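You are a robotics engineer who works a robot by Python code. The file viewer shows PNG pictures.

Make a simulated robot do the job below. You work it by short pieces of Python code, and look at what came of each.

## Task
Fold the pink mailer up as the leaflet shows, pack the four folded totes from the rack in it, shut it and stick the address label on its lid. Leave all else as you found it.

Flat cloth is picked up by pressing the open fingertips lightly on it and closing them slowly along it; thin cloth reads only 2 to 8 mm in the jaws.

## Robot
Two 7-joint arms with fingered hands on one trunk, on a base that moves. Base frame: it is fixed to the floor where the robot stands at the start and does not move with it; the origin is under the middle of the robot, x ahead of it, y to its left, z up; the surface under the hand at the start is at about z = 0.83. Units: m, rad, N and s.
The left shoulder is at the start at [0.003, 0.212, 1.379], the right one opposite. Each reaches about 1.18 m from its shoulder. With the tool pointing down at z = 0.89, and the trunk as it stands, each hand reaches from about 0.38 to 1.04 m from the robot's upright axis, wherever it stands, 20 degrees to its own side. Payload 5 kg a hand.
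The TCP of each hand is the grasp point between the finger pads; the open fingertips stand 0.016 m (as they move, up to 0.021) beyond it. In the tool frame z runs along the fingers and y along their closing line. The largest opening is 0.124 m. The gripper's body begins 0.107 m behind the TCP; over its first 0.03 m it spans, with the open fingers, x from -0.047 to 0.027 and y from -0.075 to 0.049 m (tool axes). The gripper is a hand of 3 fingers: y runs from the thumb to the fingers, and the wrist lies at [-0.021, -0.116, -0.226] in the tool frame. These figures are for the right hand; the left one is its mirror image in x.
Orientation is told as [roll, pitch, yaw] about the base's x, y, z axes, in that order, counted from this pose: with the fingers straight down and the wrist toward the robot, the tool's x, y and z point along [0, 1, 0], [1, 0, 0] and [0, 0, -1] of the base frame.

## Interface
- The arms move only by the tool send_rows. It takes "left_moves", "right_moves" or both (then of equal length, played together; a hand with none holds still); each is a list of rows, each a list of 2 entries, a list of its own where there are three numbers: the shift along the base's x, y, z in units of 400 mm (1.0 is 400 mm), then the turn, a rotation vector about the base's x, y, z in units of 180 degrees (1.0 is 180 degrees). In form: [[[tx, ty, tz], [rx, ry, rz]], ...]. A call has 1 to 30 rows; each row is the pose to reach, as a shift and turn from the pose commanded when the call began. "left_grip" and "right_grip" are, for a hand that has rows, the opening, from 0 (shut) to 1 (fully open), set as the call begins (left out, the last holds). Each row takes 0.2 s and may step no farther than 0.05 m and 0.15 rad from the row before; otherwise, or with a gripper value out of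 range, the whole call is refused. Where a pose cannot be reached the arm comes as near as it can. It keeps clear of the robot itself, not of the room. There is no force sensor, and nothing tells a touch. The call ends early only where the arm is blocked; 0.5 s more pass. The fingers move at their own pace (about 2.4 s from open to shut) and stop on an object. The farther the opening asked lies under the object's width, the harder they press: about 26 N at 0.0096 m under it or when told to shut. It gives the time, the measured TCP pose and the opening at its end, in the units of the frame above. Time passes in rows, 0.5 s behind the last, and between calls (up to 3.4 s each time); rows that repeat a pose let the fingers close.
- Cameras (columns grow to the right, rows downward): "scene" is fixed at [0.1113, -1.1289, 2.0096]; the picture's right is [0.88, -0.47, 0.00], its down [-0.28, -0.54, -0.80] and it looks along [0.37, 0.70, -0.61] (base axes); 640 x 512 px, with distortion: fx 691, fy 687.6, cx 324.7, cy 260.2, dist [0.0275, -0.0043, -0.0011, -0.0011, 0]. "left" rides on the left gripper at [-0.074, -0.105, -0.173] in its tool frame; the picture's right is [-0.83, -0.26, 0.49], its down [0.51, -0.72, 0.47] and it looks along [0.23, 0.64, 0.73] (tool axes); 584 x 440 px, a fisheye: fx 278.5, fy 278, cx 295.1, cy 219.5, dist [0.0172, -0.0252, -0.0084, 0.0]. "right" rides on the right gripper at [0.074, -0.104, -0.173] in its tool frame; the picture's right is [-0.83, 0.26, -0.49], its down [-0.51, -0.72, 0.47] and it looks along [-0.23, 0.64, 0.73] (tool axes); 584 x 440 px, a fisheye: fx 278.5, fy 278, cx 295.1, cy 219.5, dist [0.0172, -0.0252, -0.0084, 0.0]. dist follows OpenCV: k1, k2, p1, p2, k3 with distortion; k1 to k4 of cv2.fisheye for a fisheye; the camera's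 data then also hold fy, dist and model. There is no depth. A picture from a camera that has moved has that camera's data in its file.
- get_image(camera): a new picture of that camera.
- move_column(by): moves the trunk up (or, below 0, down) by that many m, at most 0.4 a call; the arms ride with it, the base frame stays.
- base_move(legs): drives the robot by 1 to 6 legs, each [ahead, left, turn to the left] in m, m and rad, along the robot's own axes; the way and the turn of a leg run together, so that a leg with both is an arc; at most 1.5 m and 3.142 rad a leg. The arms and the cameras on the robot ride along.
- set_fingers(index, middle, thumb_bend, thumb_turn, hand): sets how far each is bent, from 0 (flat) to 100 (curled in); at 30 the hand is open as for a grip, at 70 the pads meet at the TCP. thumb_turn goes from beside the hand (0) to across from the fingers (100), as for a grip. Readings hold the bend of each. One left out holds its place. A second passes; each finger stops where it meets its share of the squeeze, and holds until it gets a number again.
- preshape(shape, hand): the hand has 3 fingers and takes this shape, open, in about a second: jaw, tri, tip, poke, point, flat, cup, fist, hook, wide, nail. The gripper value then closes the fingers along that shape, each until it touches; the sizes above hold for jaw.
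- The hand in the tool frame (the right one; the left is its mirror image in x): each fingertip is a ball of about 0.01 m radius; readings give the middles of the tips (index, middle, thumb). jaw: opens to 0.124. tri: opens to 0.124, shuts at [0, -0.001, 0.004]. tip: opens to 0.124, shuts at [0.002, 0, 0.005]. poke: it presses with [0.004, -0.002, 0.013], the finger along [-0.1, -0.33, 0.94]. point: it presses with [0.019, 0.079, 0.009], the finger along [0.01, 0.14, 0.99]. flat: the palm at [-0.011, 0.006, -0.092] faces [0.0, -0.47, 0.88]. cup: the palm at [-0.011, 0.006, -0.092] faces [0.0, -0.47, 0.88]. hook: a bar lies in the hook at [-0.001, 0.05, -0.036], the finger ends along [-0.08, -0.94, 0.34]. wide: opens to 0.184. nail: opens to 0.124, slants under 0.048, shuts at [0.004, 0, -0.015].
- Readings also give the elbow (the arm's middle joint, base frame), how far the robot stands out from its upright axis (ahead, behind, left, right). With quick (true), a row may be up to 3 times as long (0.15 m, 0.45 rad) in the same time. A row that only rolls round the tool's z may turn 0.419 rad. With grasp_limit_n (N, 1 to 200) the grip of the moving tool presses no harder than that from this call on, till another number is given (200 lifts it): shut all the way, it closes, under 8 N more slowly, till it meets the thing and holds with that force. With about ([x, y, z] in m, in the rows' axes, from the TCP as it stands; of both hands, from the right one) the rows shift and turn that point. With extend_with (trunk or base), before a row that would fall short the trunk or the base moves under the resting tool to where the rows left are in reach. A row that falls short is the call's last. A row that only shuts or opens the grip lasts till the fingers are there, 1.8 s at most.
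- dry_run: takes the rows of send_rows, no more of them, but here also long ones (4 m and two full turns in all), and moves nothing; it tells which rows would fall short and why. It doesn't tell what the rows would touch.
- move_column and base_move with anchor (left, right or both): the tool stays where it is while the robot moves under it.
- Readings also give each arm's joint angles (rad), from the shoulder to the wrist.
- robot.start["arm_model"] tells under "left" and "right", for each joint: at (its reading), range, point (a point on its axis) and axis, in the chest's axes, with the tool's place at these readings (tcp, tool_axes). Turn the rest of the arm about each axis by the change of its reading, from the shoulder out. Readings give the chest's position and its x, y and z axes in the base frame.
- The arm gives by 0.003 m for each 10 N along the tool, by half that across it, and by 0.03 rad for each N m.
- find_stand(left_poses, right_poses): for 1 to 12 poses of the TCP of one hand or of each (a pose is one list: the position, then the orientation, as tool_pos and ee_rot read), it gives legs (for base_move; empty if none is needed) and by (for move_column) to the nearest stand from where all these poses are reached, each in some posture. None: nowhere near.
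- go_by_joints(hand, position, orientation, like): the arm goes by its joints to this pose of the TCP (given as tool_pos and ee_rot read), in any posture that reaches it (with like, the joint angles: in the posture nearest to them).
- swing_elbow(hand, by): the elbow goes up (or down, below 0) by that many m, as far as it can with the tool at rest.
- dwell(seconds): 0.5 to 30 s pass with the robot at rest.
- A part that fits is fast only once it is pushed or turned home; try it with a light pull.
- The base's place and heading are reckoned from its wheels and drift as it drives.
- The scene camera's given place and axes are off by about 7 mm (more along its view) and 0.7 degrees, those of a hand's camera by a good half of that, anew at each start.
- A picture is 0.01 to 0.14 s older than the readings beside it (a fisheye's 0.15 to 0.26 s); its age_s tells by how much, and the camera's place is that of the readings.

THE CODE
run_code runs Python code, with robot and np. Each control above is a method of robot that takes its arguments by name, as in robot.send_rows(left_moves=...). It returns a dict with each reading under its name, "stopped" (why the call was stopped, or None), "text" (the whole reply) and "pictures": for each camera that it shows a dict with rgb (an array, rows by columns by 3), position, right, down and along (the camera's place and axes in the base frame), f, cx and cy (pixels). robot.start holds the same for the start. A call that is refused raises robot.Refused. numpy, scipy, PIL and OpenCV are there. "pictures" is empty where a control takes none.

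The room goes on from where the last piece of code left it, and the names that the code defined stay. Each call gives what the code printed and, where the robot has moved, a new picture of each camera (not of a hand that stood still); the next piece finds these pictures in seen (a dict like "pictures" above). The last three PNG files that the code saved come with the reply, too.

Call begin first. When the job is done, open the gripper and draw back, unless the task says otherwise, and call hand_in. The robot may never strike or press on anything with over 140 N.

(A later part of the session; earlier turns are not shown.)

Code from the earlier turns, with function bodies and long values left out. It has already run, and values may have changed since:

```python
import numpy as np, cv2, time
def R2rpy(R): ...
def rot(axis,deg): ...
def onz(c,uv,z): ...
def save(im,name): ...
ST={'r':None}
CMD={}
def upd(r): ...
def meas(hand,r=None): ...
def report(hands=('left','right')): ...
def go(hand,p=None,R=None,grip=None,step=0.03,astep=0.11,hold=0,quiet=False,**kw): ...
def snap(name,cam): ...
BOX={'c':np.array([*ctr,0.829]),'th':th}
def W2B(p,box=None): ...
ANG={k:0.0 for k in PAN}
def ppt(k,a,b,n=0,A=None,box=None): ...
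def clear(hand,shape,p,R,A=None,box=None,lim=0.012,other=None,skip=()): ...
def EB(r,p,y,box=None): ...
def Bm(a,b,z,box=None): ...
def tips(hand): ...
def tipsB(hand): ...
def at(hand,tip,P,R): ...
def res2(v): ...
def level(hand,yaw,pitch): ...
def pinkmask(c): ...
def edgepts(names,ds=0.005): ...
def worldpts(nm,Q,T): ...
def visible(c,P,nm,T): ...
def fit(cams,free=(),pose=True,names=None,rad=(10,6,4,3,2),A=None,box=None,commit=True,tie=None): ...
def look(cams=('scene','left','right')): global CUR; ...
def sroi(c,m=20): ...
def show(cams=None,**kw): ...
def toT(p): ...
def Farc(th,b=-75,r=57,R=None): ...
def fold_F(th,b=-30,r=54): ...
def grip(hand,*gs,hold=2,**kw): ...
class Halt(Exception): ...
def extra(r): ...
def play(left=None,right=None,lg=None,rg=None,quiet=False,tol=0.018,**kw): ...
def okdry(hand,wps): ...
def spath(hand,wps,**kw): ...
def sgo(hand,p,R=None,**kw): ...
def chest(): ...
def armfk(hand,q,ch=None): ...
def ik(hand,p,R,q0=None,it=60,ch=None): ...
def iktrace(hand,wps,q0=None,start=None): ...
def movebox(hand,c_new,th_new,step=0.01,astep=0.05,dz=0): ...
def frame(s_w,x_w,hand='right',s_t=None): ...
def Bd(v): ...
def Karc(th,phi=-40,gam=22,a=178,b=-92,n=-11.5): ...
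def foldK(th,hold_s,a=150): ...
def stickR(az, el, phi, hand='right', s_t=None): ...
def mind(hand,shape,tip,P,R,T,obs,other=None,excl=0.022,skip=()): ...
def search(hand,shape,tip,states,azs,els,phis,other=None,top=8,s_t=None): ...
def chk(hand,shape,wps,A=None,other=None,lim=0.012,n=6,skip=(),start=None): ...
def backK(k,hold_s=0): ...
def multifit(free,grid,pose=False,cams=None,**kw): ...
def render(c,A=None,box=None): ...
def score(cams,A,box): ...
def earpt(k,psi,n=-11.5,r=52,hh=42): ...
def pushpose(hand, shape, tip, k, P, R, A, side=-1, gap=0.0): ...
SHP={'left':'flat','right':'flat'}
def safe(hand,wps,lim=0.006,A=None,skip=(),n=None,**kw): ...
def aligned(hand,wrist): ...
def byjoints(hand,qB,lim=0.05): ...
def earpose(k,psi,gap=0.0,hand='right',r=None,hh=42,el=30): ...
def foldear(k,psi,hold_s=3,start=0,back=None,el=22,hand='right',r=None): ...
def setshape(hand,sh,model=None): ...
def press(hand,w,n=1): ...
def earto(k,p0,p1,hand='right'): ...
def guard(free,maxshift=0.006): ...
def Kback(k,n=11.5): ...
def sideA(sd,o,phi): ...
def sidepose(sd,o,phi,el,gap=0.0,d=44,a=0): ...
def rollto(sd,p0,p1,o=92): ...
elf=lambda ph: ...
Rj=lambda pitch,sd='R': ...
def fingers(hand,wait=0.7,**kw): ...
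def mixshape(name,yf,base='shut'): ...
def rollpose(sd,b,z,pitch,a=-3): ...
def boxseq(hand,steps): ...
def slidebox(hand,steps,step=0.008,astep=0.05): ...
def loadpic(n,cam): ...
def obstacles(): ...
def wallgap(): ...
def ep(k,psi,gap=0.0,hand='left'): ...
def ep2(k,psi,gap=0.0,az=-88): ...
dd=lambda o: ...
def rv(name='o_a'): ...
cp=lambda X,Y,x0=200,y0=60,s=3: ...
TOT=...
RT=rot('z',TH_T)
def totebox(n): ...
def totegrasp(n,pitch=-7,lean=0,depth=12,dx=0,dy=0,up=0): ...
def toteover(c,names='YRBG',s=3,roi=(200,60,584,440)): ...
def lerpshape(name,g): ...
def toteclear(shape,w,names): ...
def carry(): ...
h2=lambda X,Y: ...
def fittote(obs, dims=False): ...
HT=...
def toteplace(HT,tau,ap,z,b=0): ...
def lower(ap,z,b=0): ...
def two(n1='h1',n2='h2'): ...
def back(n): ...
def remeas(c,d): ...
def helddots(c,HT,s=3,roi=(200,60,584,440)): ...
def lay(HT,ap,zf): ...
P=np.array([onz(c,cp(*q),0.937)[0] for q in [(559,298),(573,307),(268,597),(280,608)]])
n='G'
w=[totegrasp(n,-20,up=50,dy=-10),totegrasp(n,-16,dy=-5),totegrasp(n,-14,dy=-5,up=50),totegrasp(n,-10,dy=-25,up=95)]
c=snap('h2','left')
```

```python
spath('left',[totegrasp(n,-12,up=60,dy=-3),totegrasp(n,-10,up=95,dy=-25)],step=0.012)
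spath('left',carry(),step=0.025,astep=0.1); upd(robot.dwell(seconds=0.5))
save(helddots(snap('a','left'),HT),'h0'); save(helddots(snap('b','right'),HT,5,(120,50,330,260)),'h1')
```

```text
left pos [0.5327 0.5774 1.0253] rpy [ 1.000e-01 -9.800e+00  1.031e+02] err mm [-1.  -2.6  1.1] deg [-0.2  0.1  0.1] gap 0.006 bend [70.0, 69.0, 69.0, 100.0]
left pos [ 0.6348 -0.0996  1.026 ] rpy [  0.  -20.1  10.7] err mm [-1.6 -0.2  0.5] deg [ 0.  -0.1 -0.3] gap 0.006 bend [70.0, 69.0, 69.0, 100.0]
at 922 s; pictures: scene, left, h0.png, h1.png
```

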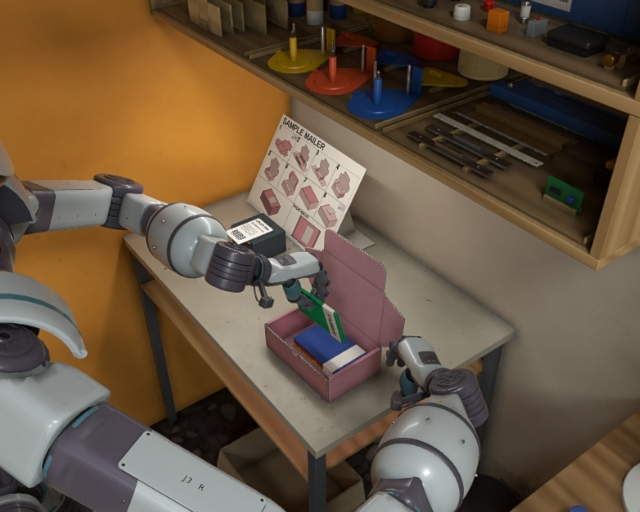

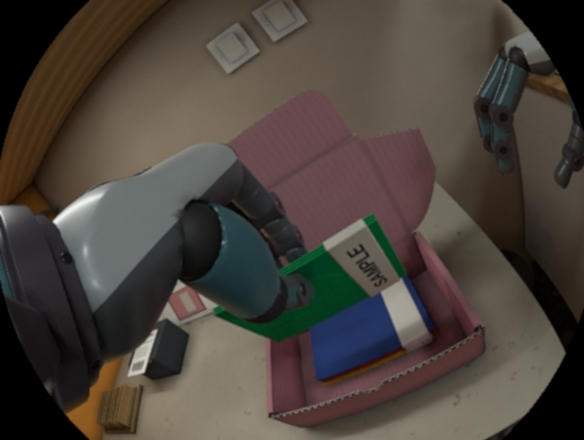

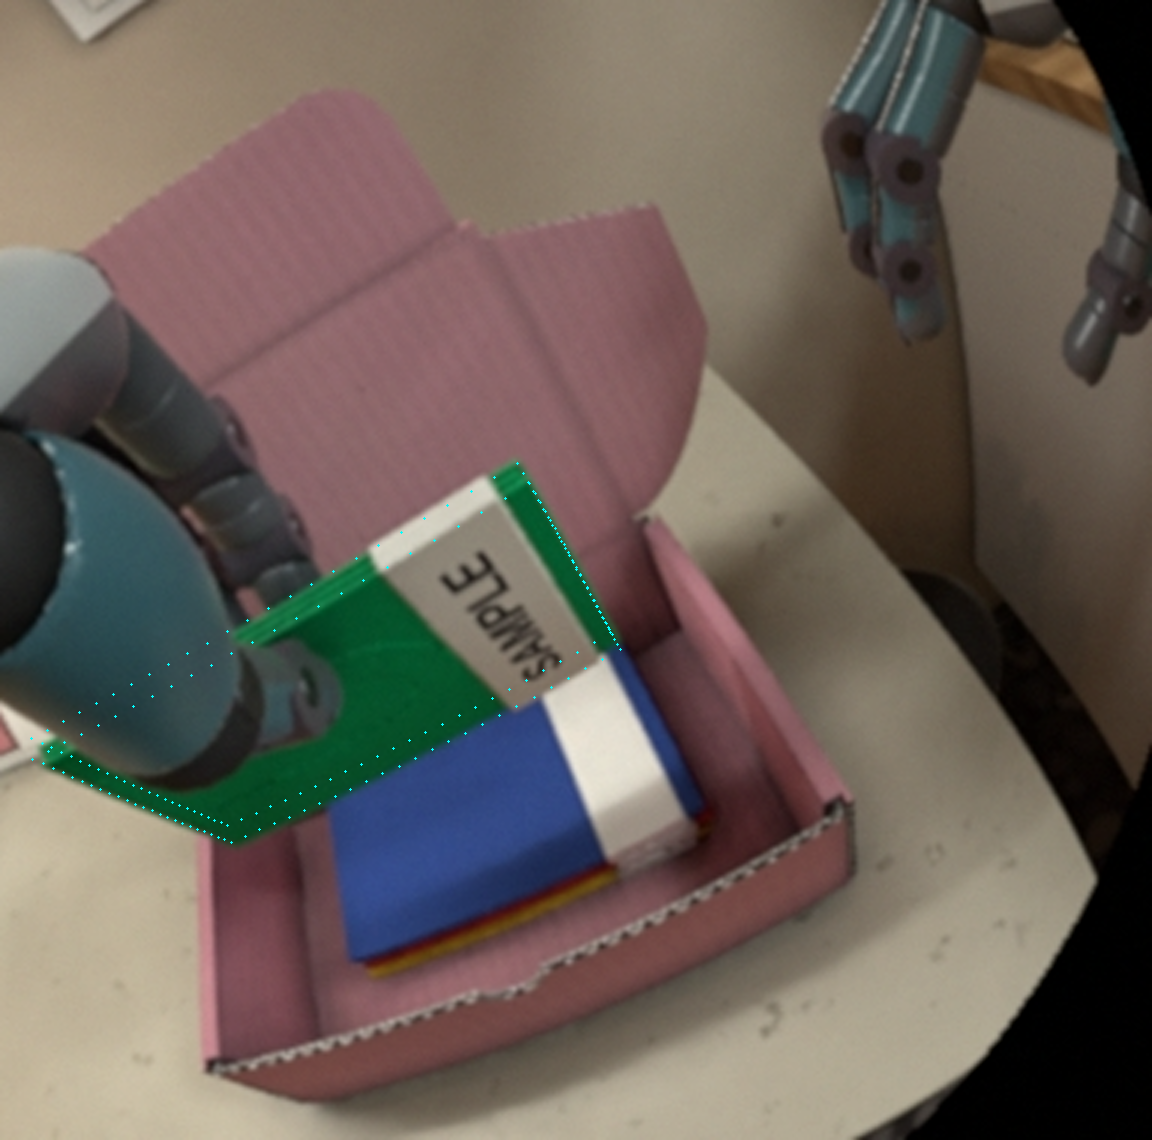

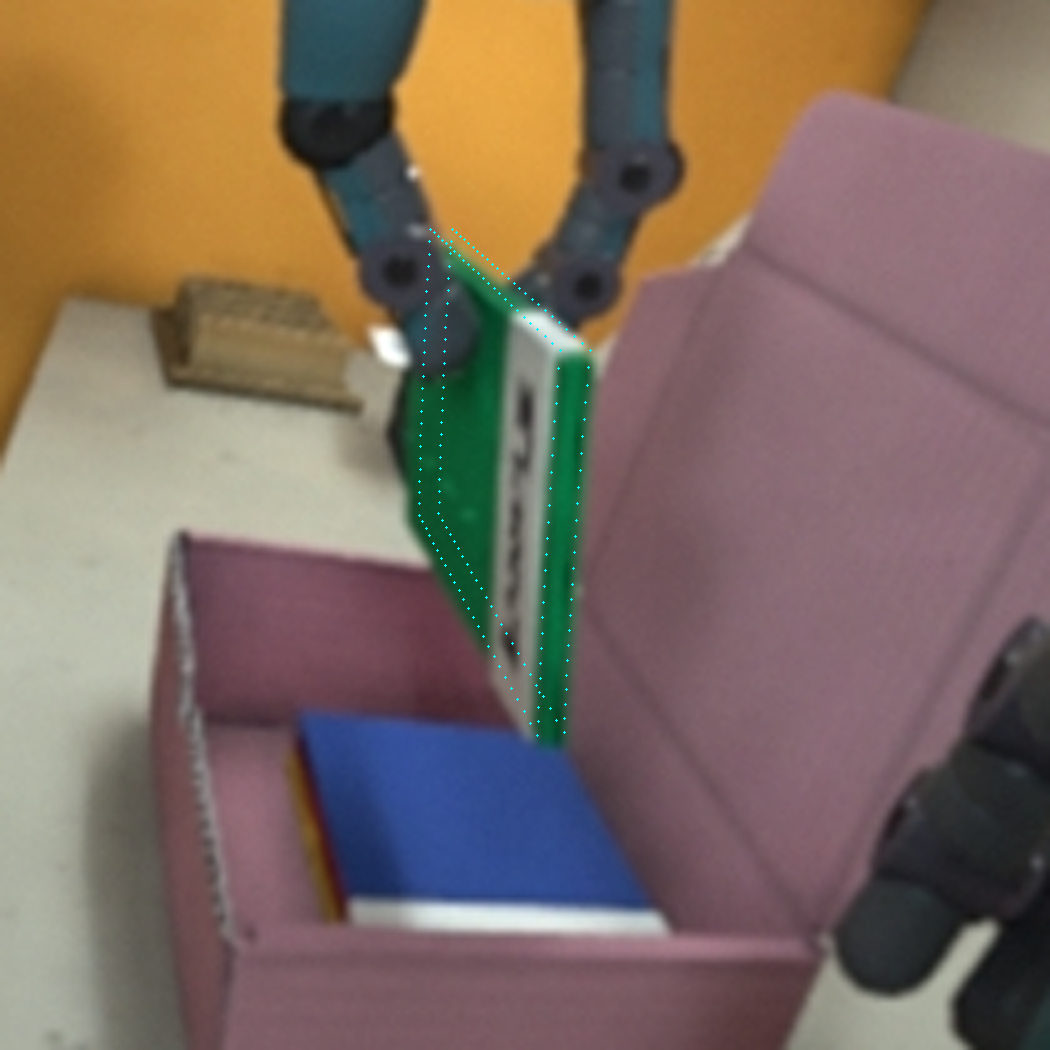

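```python
lay(HT,63,27.5)
go('left',grasp_limit_n=200,quiet=True)
show(['left'])
```

```text
left pos [ 0.6648 -0.0972  0.93  ] rpy [  0.6 -44.9  10.7] err mm [-1.3 -0.1  0.3] deg [-0.   0.1  0. ] gap 0.0061 bend [70.0, 69.0, 69.0, 100.0]
left gap 0.0364 [58.0, 58.0, 58.0, 100.0] [[-0.0083, 0.0279, 0.0048], [0.0154, 0.028, 0.0053], [-0.0007, -0.0281, 0.0027]]
left pos [ 0.6384 -0.0989  0.8847] rpy [-0.2 -5.1 11.2] err mm [-1.2 -0.1 -0.4] deg [-0.1 -0.1  0.2] gap 0.036 bend [58.0, 58.0, 59.0, 100.0]
fit: c [ 0.6546 -0.095   0.8305] th 10.90 {'F': 87.7, 'K': 86.2, 'lid': -0.2} n 2374 med px 0.48 shift [-1.5  0.6 -0.1]
at 934 s; pictures: scene, left, h0.png, h1.png, o_left.png
```

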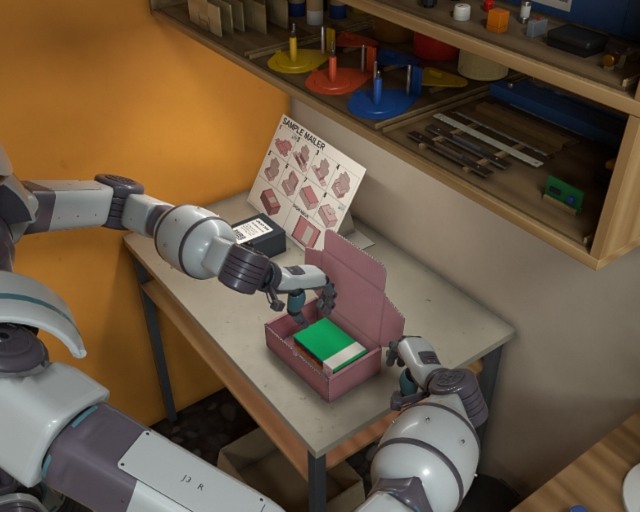

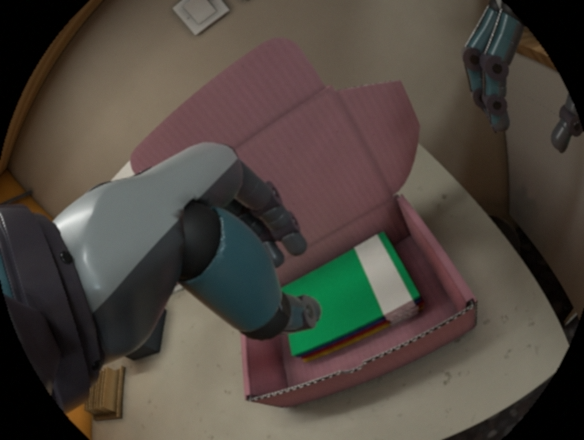

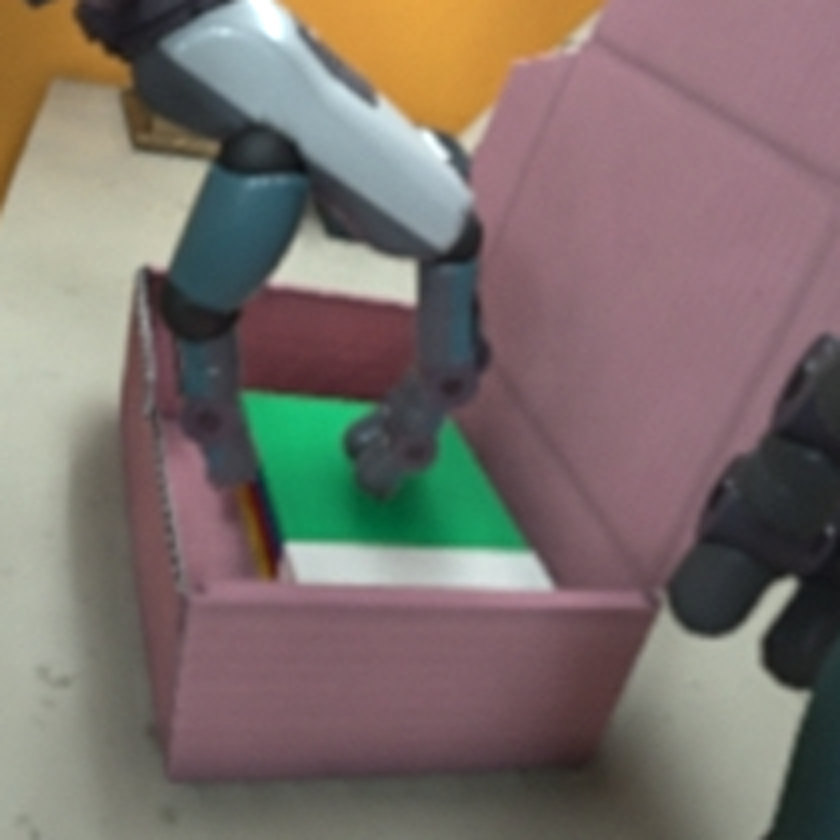

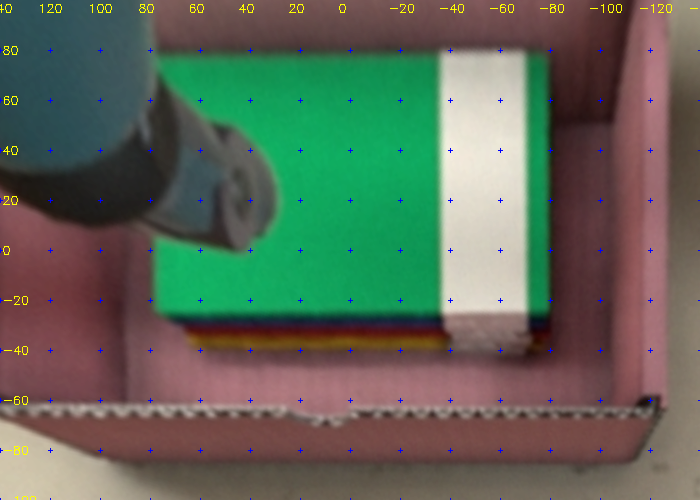

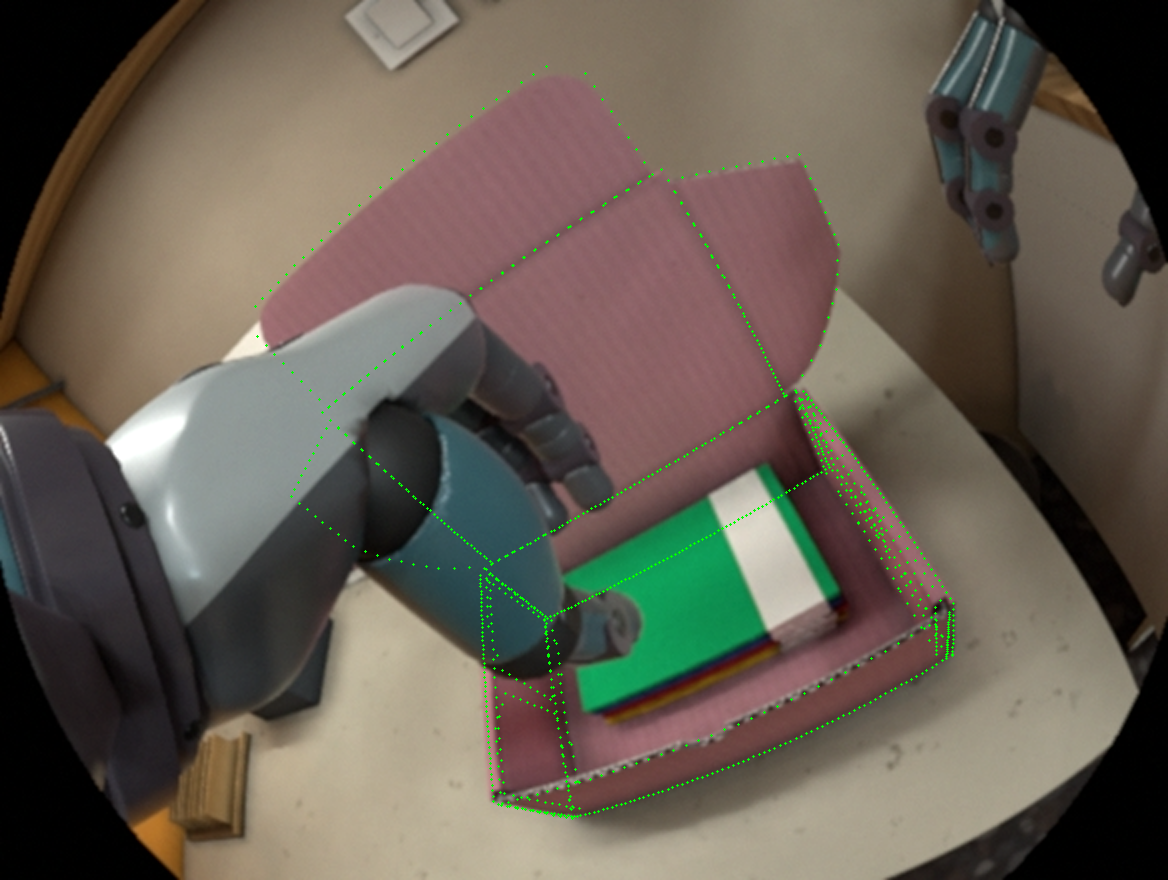

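```python
lerpshape('g45',0.45); lerpshape('g00',0.0)
def lidlean(): return 90-ANG['K']-ANG['lid']
def toppose(hand,b,s,pitch=None):
    # s: flat coordinate of the fingertips along lid and tuck
    pt=-6+lidlean() if pitch is None else pitch
    return at(hand,(-1.5,0,4.3),ppt('lid',s,b,0),EB(0,pt,0))
def topway(hand,b):
    return [(Bm(0,b*0.8,235),EB(0,-30,0)),(Bm(40,b,292),EB(0,-35,0)),(Bm(95,b,296),EB(0,-32,0)),toppose(hand,b,335,-15),toppose(hand,b,290)]
JT=(-3.5,71.5,4.5)
def sideR(hand,az,el):
    a,e=np.radians([az,el]); z=np.array([np.cos(a)*np.cos(e),np.sin(a)*np.cos(e),-np.sin(e)])
    y=np.array([np.sin(a),-np.cos(a),0])*(1 if hand=='right' else -1)
    return np.array([Bd(np.cross(y,z)),Bd(y),Bd(z)]).T
def wingpose(sd,psi,gap=0.0,r=50,s=243):
    hand={'R':'right','L':'left'}[sd]; sg=1 if sd=='L' else -1; k='w'+sd
    az=-sg*float(np.interp(psi,[0,90,130],[100,80,70]))
    return pushpose(hand,'jaw',JT,k,ppt(k,s,sg*(107+r),-11,{k:psi}),sideR(hand,az,12),{k:psi},gap=gap)
wl=topway('left',-70); chk('left','g45',wl,other=(SHP['right'],*meas('right')),lim=0.015); iktrace('left',wl); okdry('left',wl)
hold=('g00',*wl[-1])
print(clear('left','g00',*wl[-1],A={'wR':125},lim=0.02))
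ws=[wingpose('R',0,0.015)]+[wingpose('R',p) for p in (0,30,60,90,110,125)]
for p,w in zip((0,0,30,60,90,110,125),ws): print(p,(W2B(w[0]+w[1]@np.array(JT)/1000)*1000).round(0),np.degrees(R2rpy(w[1])).round(0),clear('right','jaw',*w,A={'wR':p},other=hold,lim=0.02))
iktrace('right',ws); okdry('right',ws); print(W2B(CMD['right'][0]),W2B(ws[0][0]))
```

```text
chk left {(2, 'T'): (9.1, 'index')}
  q [ 1.09  0.62 -1.34  2.16 -0.09 -1.7   1.46] err 0.000 margin 0.31 elbow [0.37 0.26 1.15] wrist [ 0.45 -0.17  1.2 ]
  q [ 1.17  0.59 -1.31  2.11 -0.1  -1.68  1.42] err 0.000 margin 0.32 elbow [0.39 0.25 1.18] wrist [ 0.48 -0.18  1.24]
  q [ 1.2   0.58 -1.27  1.99  0.01 -1.58  1.38] err 0.000 margin 0.38 elbow [0.4  0.25 1.19] wrist [ 0.54 -0.17  1.26]
  q [ 1.21  0.55 -1.19  1.89  0.32 -1.59  1.3 ] err 0.000 margin 0.42 elbow [0.41 0.24 1.19] wrist [ 0.59 -0.16  1.28]
  q [ 1.2   0.52 -1.15  1.77  0.52 -1.58  1.23] err 0.000 margin 0.42 elbow [0.41 0.23 1.19] wrist [ 0.63 -0.15  1.27]
{'lid': (-0.9, 'middle'), 'T': (2.7, 'middle'), 'wR': (12.5, 'thumb')}
0 [ 117. -157.  165.] [78.  0. 21.] {'wR': (15.0, 'index')}
0 [ 102. -157.  166.] [78.  0. 21.] {'wR': (0.0, 'index')}
30 [  74. -157.  168.] [78.  0. 14.] {'wR': (0.0, 'index')}
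60 [  51. -144.  170.] [78.  0.  8.] {'wR': (0.0, 'index')}
90 [  38. -120.  170.] [78. -0.  1.] {'wR': (-0.0, 'index')}
110 [  36. -102.  171.] [78.  0. -4.] {'wR': (-0.0, 'index')}
125 [ 40. -88. 170.] [78.  0. -8.] {'wR': (-0.0, 'index'), 'other': (32.7, 'index-thumb')}
  q [ 1.11  0.74 -1.39  1.31 -0.23  0.7   2.71] err 0.000 margin 0.29 elbow [ 0.34 -0.71  1.18] wrist [ 0.71 -0.51  1.03]
  q [ 1.13  0.78 -1.43  1.36 -0.18  0.67  2.68] err 0.000 margin 0.33 elbow [ 0.33 -0.72  1.19] wrist [ 0.69 -0.51  1.03]
  q [ 1.05  0.86 -1.39  1.55 -0.15  0.46  2.64] err 0.000 margin 0.37 elbow [ 0.3  -0.75  1.18] wrist [ 0.63 -0.5   1.03]
  q [ 0.94  0.9  -1.31  1.71 -0.11  0.25  2.57] err 0.000 margin 0.43 elbow [ 0.26 -0.76  1.16] wrist [ 0.58 -0.48  1.03]
  q [ 0.81  0.88 -1.19  1.84 -0.1   0.03  2.5 ] err 0.000 margin 0.50 elbow [ 0.24 -0.76  1.13] wrist [ 0.53 -0.44  1.03]
  q [ 0.71  0.83 -1.11  1.9  -0.12 -0.12  2.47] err 0.000 margin 0.53 elbow [ 0.23 -0.74  1.1 ] wrist [ 0.51 -0.4   1.03]
  q [ 0.66  0.78 -1.06  1.93 -0.16 -0.22  2.46] err 0.000 margin 0.54 elbow [ 0.22 -0.72  1.08] wrist [ 0.49 -0.38  1.03]
[-0.00544551 -0.25000338  0.14332814] [ 0.04769142 -0.173034    0.16934559]
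at 934 s; pictures: scene
```

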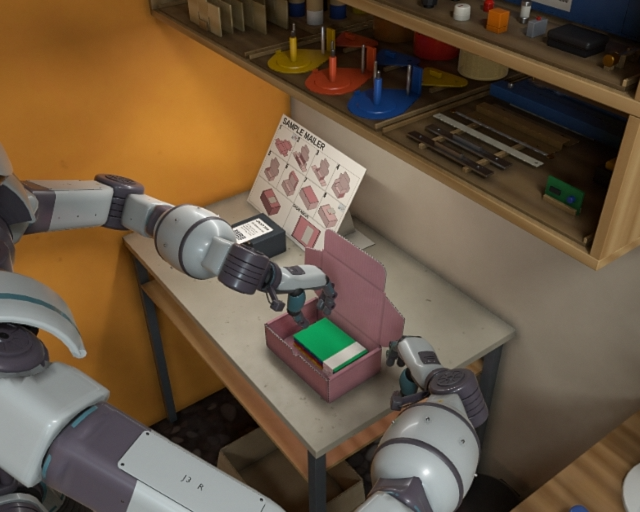

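```python
grip('left',0.45); SHP['left']='g45'
safe('left',wl[:4],step=0.02,astep=0.1); safe('left',wl[4:],step=0.012)
guard(['F','K','lid','T']); print(tipsB('left'), (W2B(ppt('lid',290,-70,0))*1000).round(1))
grip('left',0.3,0.15,0.0); SHP['left']='g00'; report(['left'])
guard(['F','K','lid','T']); show(['left','right'])
```

```text
left gap 0.0526 [52.0, 52.0, 53.0, 100.0] [[-0.0093, 0.0378, 0.0051], [0.015, 0.0384, 0.0053], [0.0, -0.0384, 0.004]]
left pos [ 0.7599 -0.1486  1.0928] rpy [  0.1 -14.9  10.8] err mm [ 0.6 -1.  -0.7] deg [ 0.1  0.1 -0. ] gap 0.0528 bend [52.0, 52.0, 53.0, 100.0]
left pos [ 0.7575 -0.1485  1.0502] rpy [ 0.1 -2.1 10.8] err mm [ 0.3 -0.5  1.5] deg [ 0.1 -0.  -0.1] gap 0.0528 bend [52.0, 52.0, 53.0, 100.0]
fit: c [ 0.6541 -0.0948  0.8305] th 10.85 {'F': 89.2, 'K': 86.8, 'lid': -1.7, 'T': 3.5} n 2329 med px 0.47 shift [-0.4  0.1 -0.1]
[[129.4 -81.5 216. ]
 [130.  -57.2 215.9]
 [ 53.2 -72.1 214.3]] [ 92.8 -70.  213.8]
left gap 0.0001 [70.0, 70.0, 70.0, 100.0] [[-0.0081, 0.0081, 0.0044], [0.0152, 0.0089, 0.0046], [0.0, -0.0084, 0.0029]]
left pos [ 0.7567 -0.1487  1.051 ] rpy [ 0.2 -2.2 10.9] err mm [-0.5 -0.7  2.3] deg [ 0.2 -0.1  0. ] gap 0.0001 bend [70.0, 70.0, 70.0, 100.0]
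fit: c [ 0.6545 -0.095   0.8305] th 10.83 {'F': 89.0, 'K': 86.9, 'lid': -1.2, 'T': 4.1} n 2329 med px 0.49 shift [ 0.4 -0.2 -0. ]
at 946 s; pictures: scene, left, o_left.png, o_right.png
```

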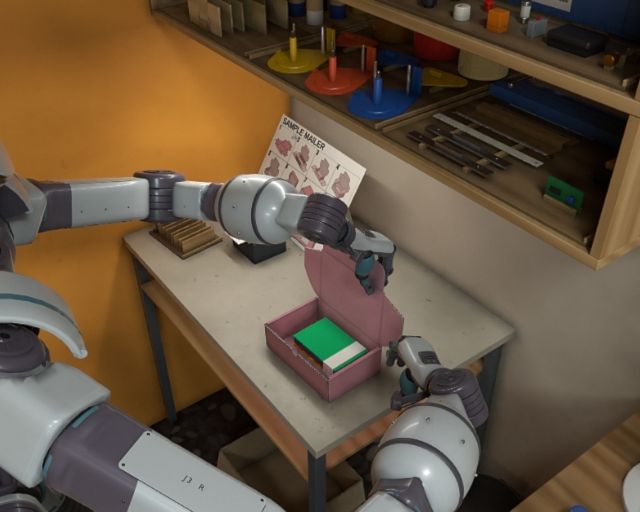

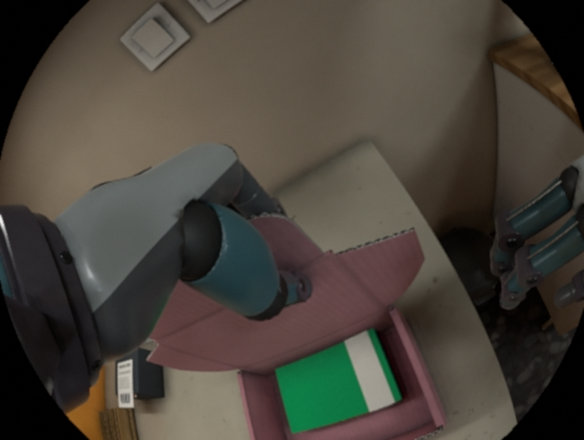

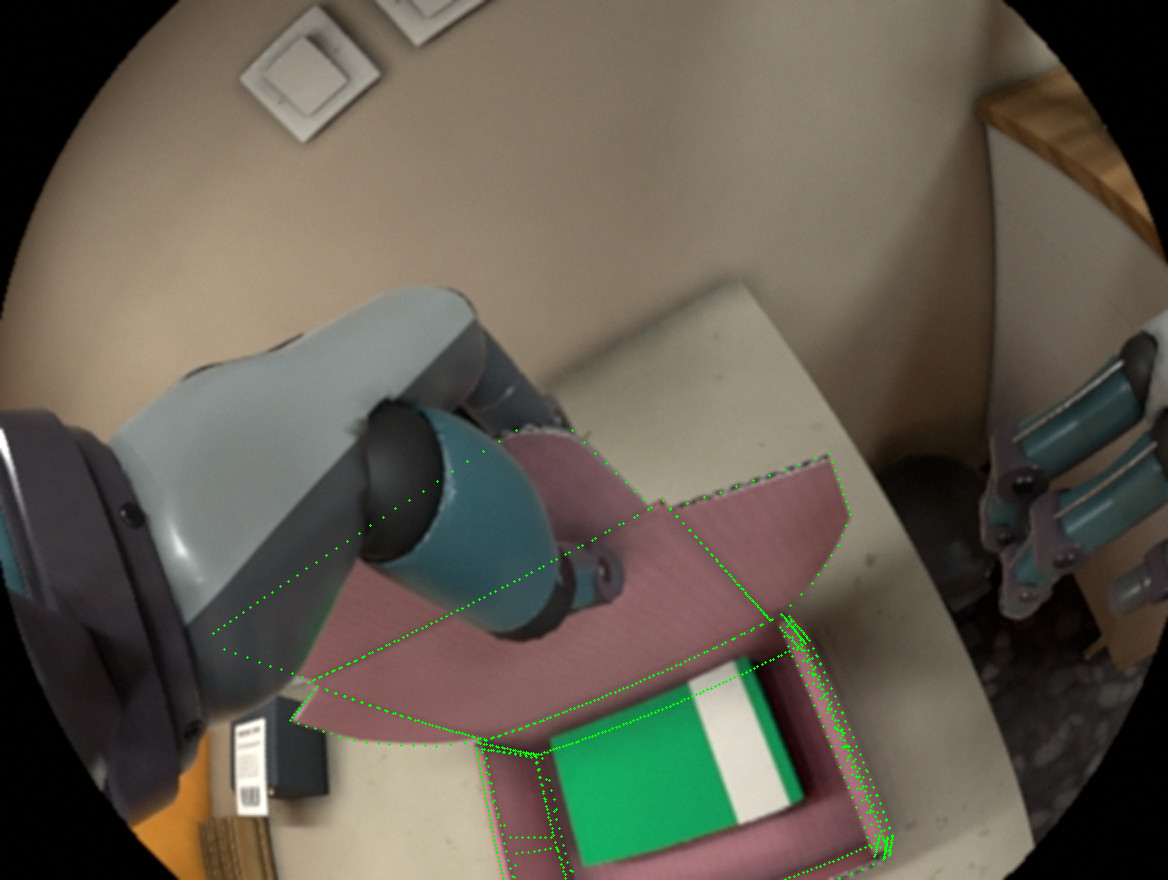

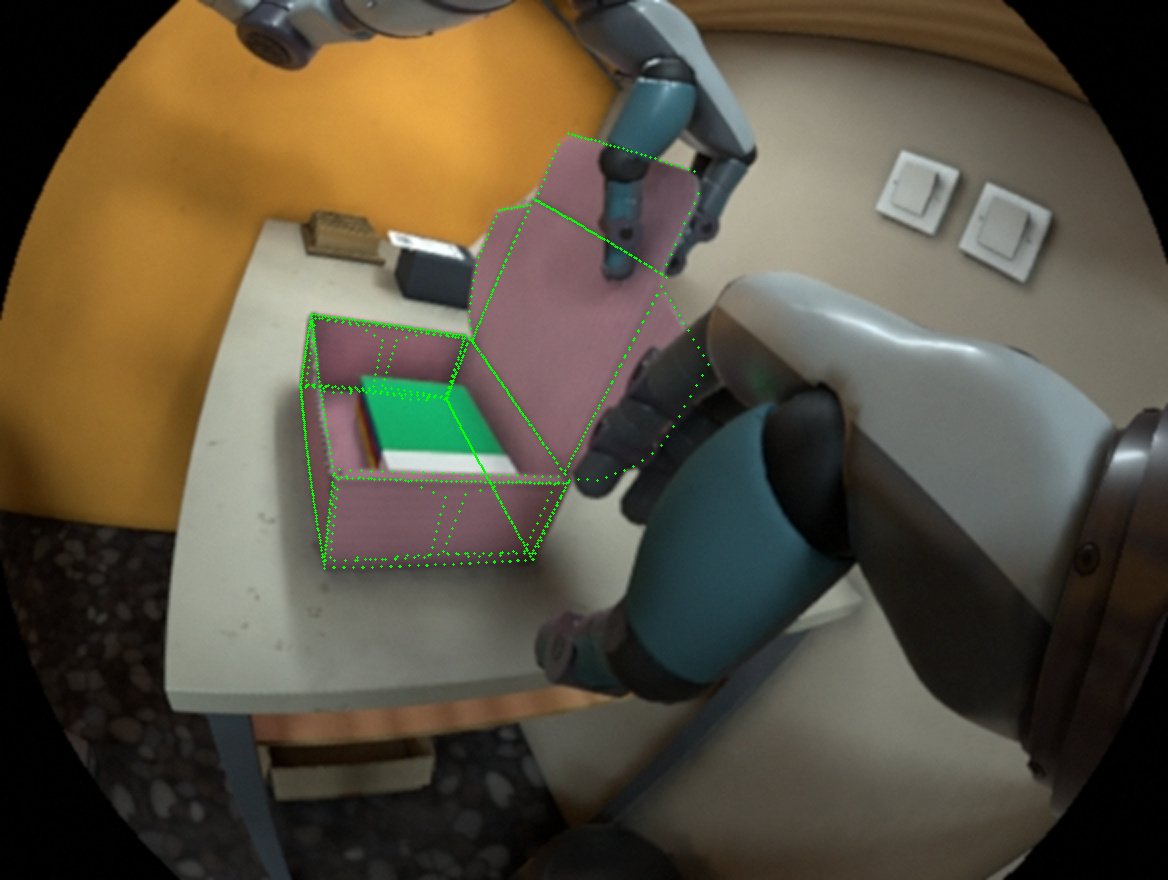

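```python
grip('right',0.7,1.0); SHP['right']='jaw'
w0=wingpose('R',0,0.015)
wpre=(w0[0]+Bd([0,-0.075,0]),w0[1])
iktrace('right',[wpre,w0])
safe('right',[wpre],astep=0.1); print(ST['r']['right_elbow'],ST['r']['right_joint angles']); safe('right',[w0],step=0.015)
def wingto(sd,p0,p1,dp=6):
    hand={'R':'right','L':'left'}[sd]
    ws=[wingpose(sd,p) for p in np.linspace(p0,p1,max(2,int(abs(p1-p0)/dp)+1))]
    spath(hand,ws,step=0.008,quiet=True); ANG['w'+sd]=p1
wingto('R',0,30)
look(); fit(list(CUR.values()),['wR','K','lid']); report(); show(['left'])
```

```text
right gap 0.1191 [30.0, 30.0, 33.0, 97.0] [[0.0091, 0.0712, 0.0044], [-0.0162, 0.0708, 0.005], [-0.0002, -0.0717, 0.0012]]
  q [ 1.11  0.78 -1.36  1.2  -0.24  0.84  2.71] err 0.000 margin 0.29 elbow [ 0.33 -0.72  1.18] wrist [ 0.72 -0.58  1.03]
  q [ 1.15  0.75 -1.45  1.31 -0.17  0.69  2.67] err 0.000 margin 0.32 elbow [ 0.34 -0.71  1.19] wrist [ 0.71 -0.51  1.03]
right pos [ 0.7461 -0.3312  0.9991] rpy [77.9  0.  20.9] err mm [-1.9 -1.5 -0.5] deg [-0.1 -0.   0. ] gap 0.1191 bend [30.0, 30.0, 33.0, 97.0]
[0.3237, -0.7175, 1.1704] [1.073, 0.78, -1.288, 1.208, -0.302, 0.85, 2.747]
right pos [ 0.7326 -0.2558  1.0008] rpy [77.9  0.  20.9] err mm [-1.3  0.2  1.2] deg [-0.1 -0.   0. ] gap 0.1191 bend [30.0, 30.0, 33.0, 97.0]
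fit: c [ 0.6571 -0.0803  0.8305] th 2.29 {'wR': 11.4, 'K': 94.6, 'lid': -14.8} n 1805 med px 0.49 shift [ 2.5 14.7 -8.5]
left pos [ 0.7561 -0.1495  1.0505] rpy [ 0.2 -1.8 10.7] err mm [-1.1 -1.5  1.8] deg [ 0.1  0.3 -0.2] gap 0.0 bend [71.0, 70.0, 70.0, 100.0]
right pos [ 0.6869 -0.2587  1.0034] rpy [78.2 -0.1 14.3] err mm [-1.5 -2.4  0.5] deg [ 0.2 -0.1  0.2] gap 0.1177 bend [30.0, 30.0, 33.0, 97.0]
at 961 s; pictures: scene, right, o_left.png
```

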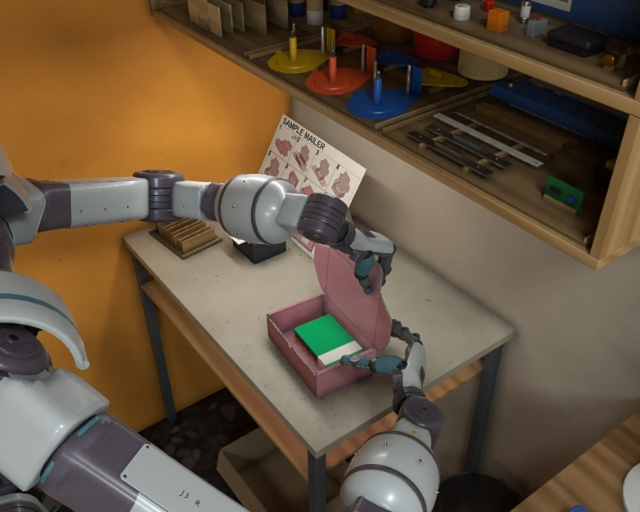

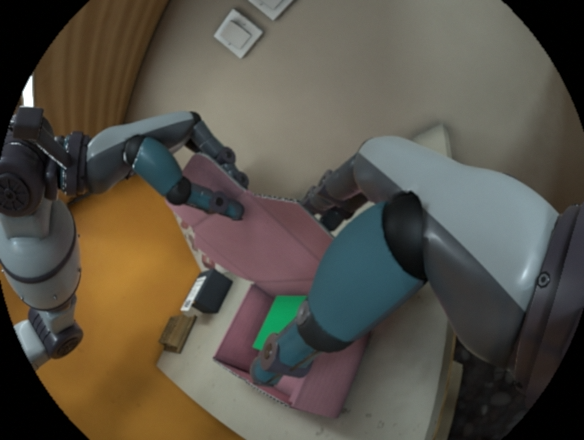

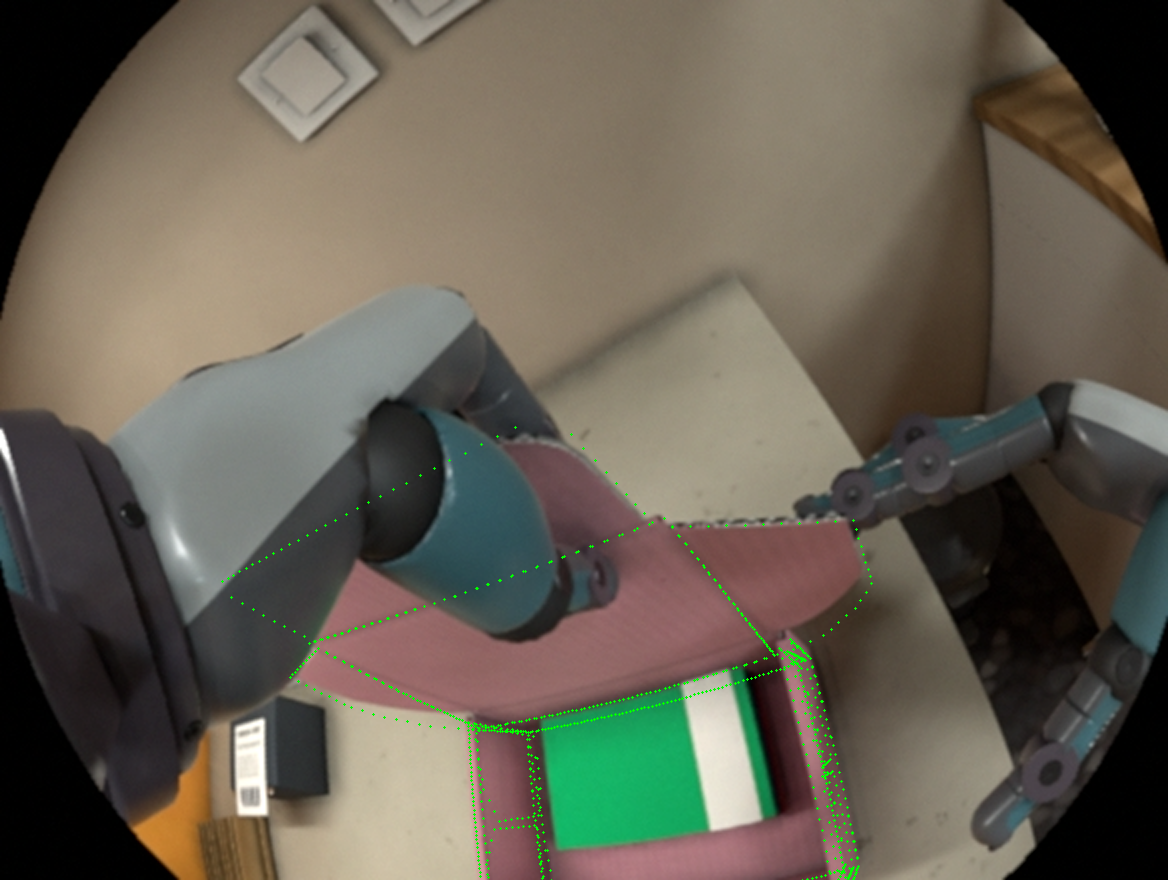

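```python
ANG.update(K=87,lid=-3,T=2,wR=10); BOX['c']=np.array([0.652,-0.080,0.8305]); BOX['th']=np.radians(1)
fit(list(CUR.values()),['wR','K','lid','T','F'],rad=(8,6,4,3,2,2)); show()
```

```text
fit: c [ 0.6577 -0.0803  0.8305] th 2.02 {'wR': 11.2, 'K': 95.4, 'lid': -15.9, 'T': 11.7, 'F': 89.0} n 1815 med px 0.50 shift [ 5.7 -0.3  1. ]
at 961 s; pictures: o_scene.png, o_left.png, o_right.png
```

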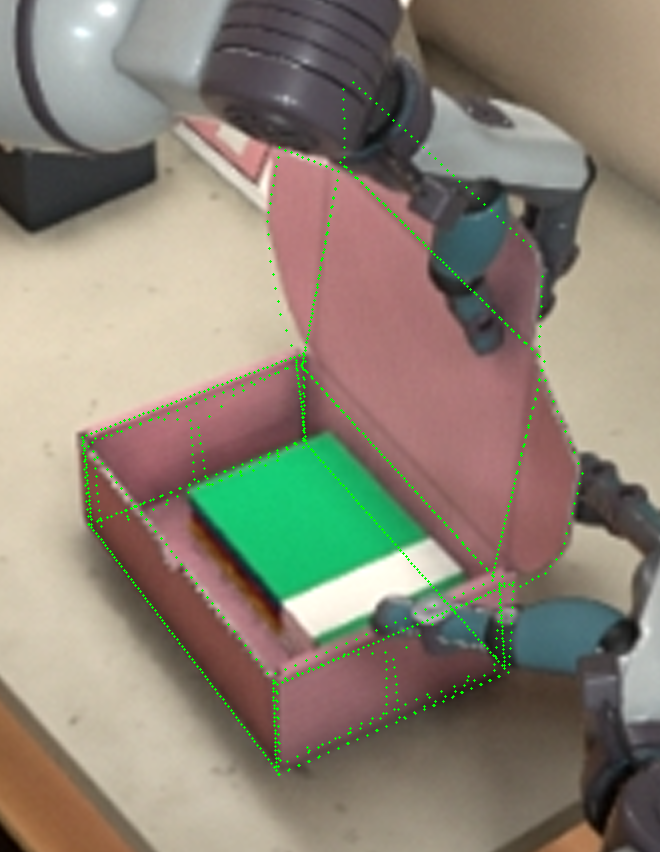

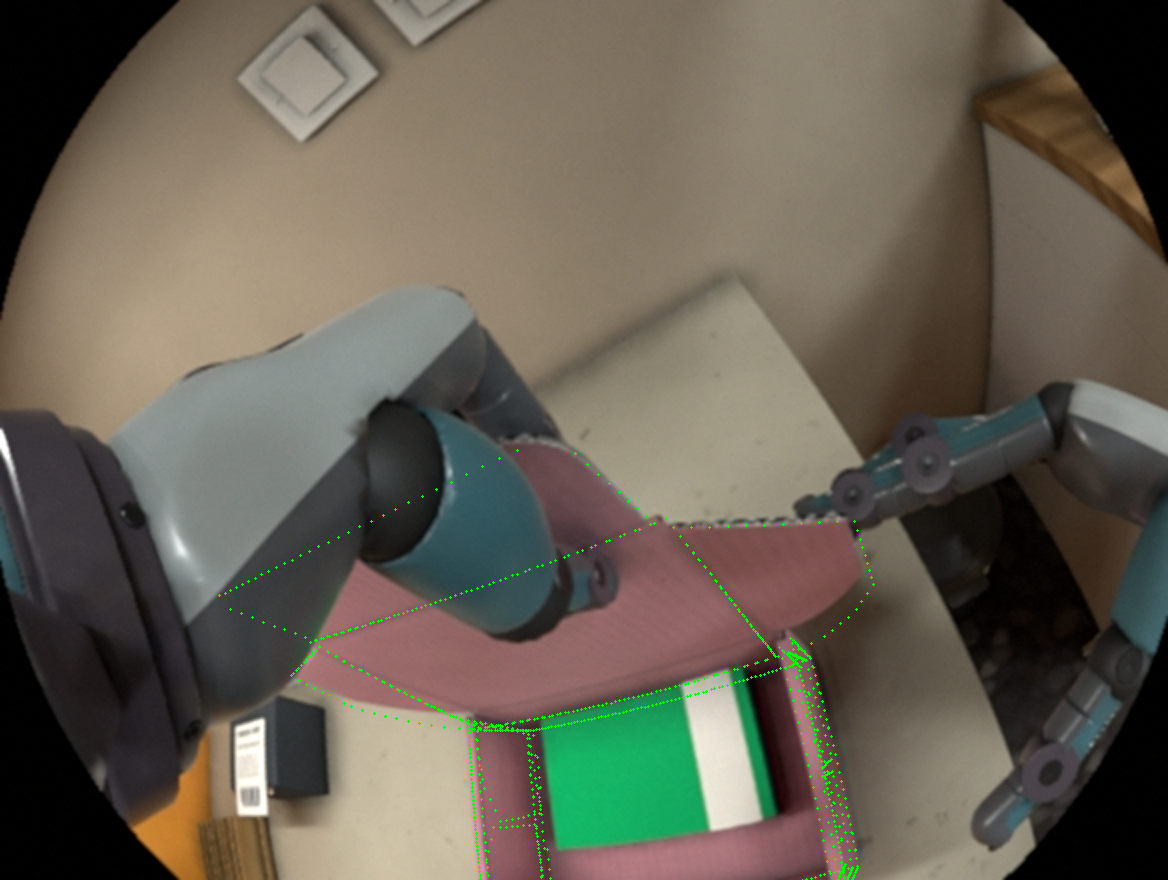

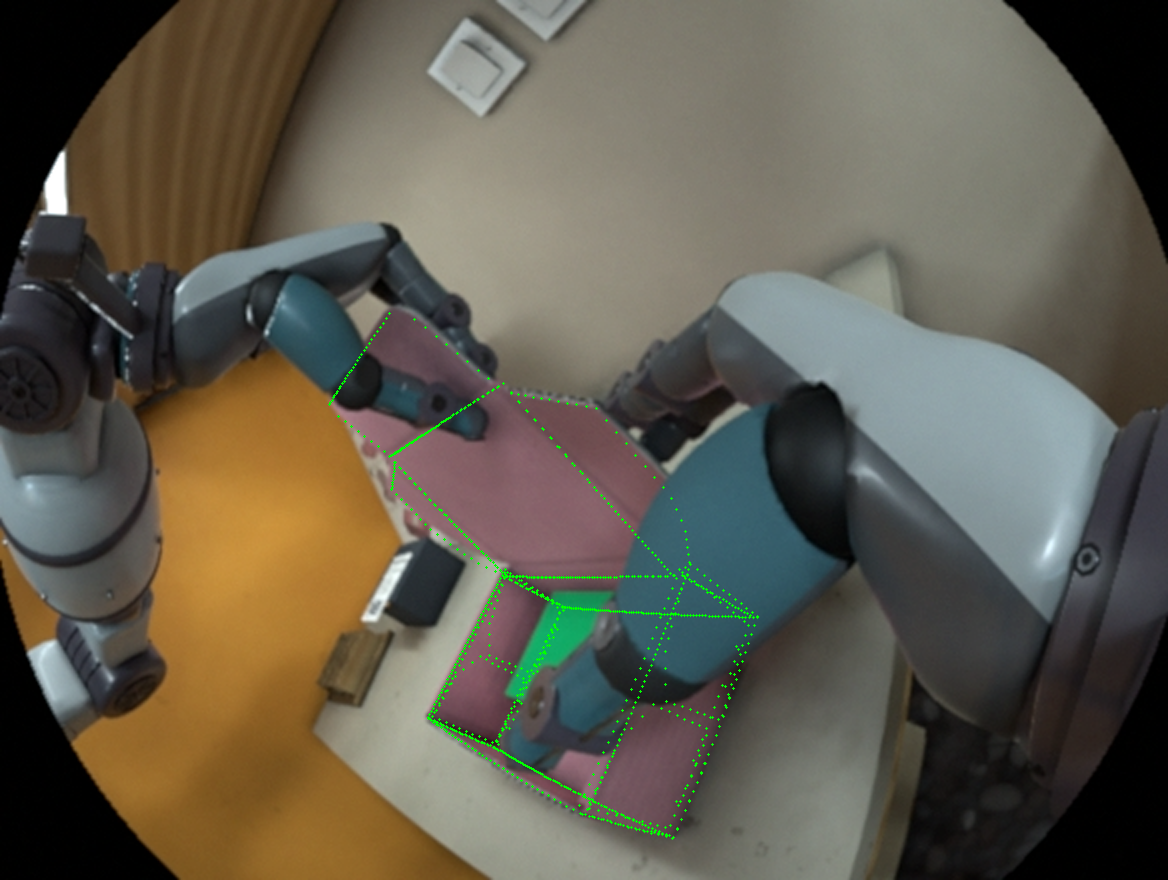

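```python
ANG.update(K=86.5,lid=-2,T=2,wR=10,F=88.5); BOX['c']=np.array([0.652,-0.080,0.8305]); BOX['th']=np.radians(1.5)
fit(list(CUR.values()),['wR','lid'],rad=(8,6,4,3,2,2))
p,R=CMD['left']; go('left',p,rot('z',8)@R,astep=0.04)
def refit(free,cams=('scene','left','right')):
    look(cams); return fit(list(CUR.values()),free,rad=(12,8,6,4,3,2))
BOX['th']+=np.radians(3); ANG['wR']+=8
refit(['wR','lid']); show(['scene','left'])
```

```text
fit: c [ 0.6579 -0.0797  0.8305] th 2.46 {'wR': 12.9, 'lid': -2.0} n 2003 med px 0.50 shift [5.9 0.3 1. ]
left pos [ 0.7566 -0.1491  1.0503] rpy [-0.1 -1.8 18.5] err mm [-0.6 -1.1  1.6] deg [-0.2  0.3 -0.4] gap 0.0 bend [71.0, 69.0, 70.0, 100.0]
fit: c [ 0.6594 -0.0766  0.8305] th 2.29 {'wR': 11.2, 'lid': -1.2} n 1976 med px 0.51 shift [ 1.5  3.2 -3.2]
at 962 s; pictures: scene, left, o_scene.png, o_left.png
```

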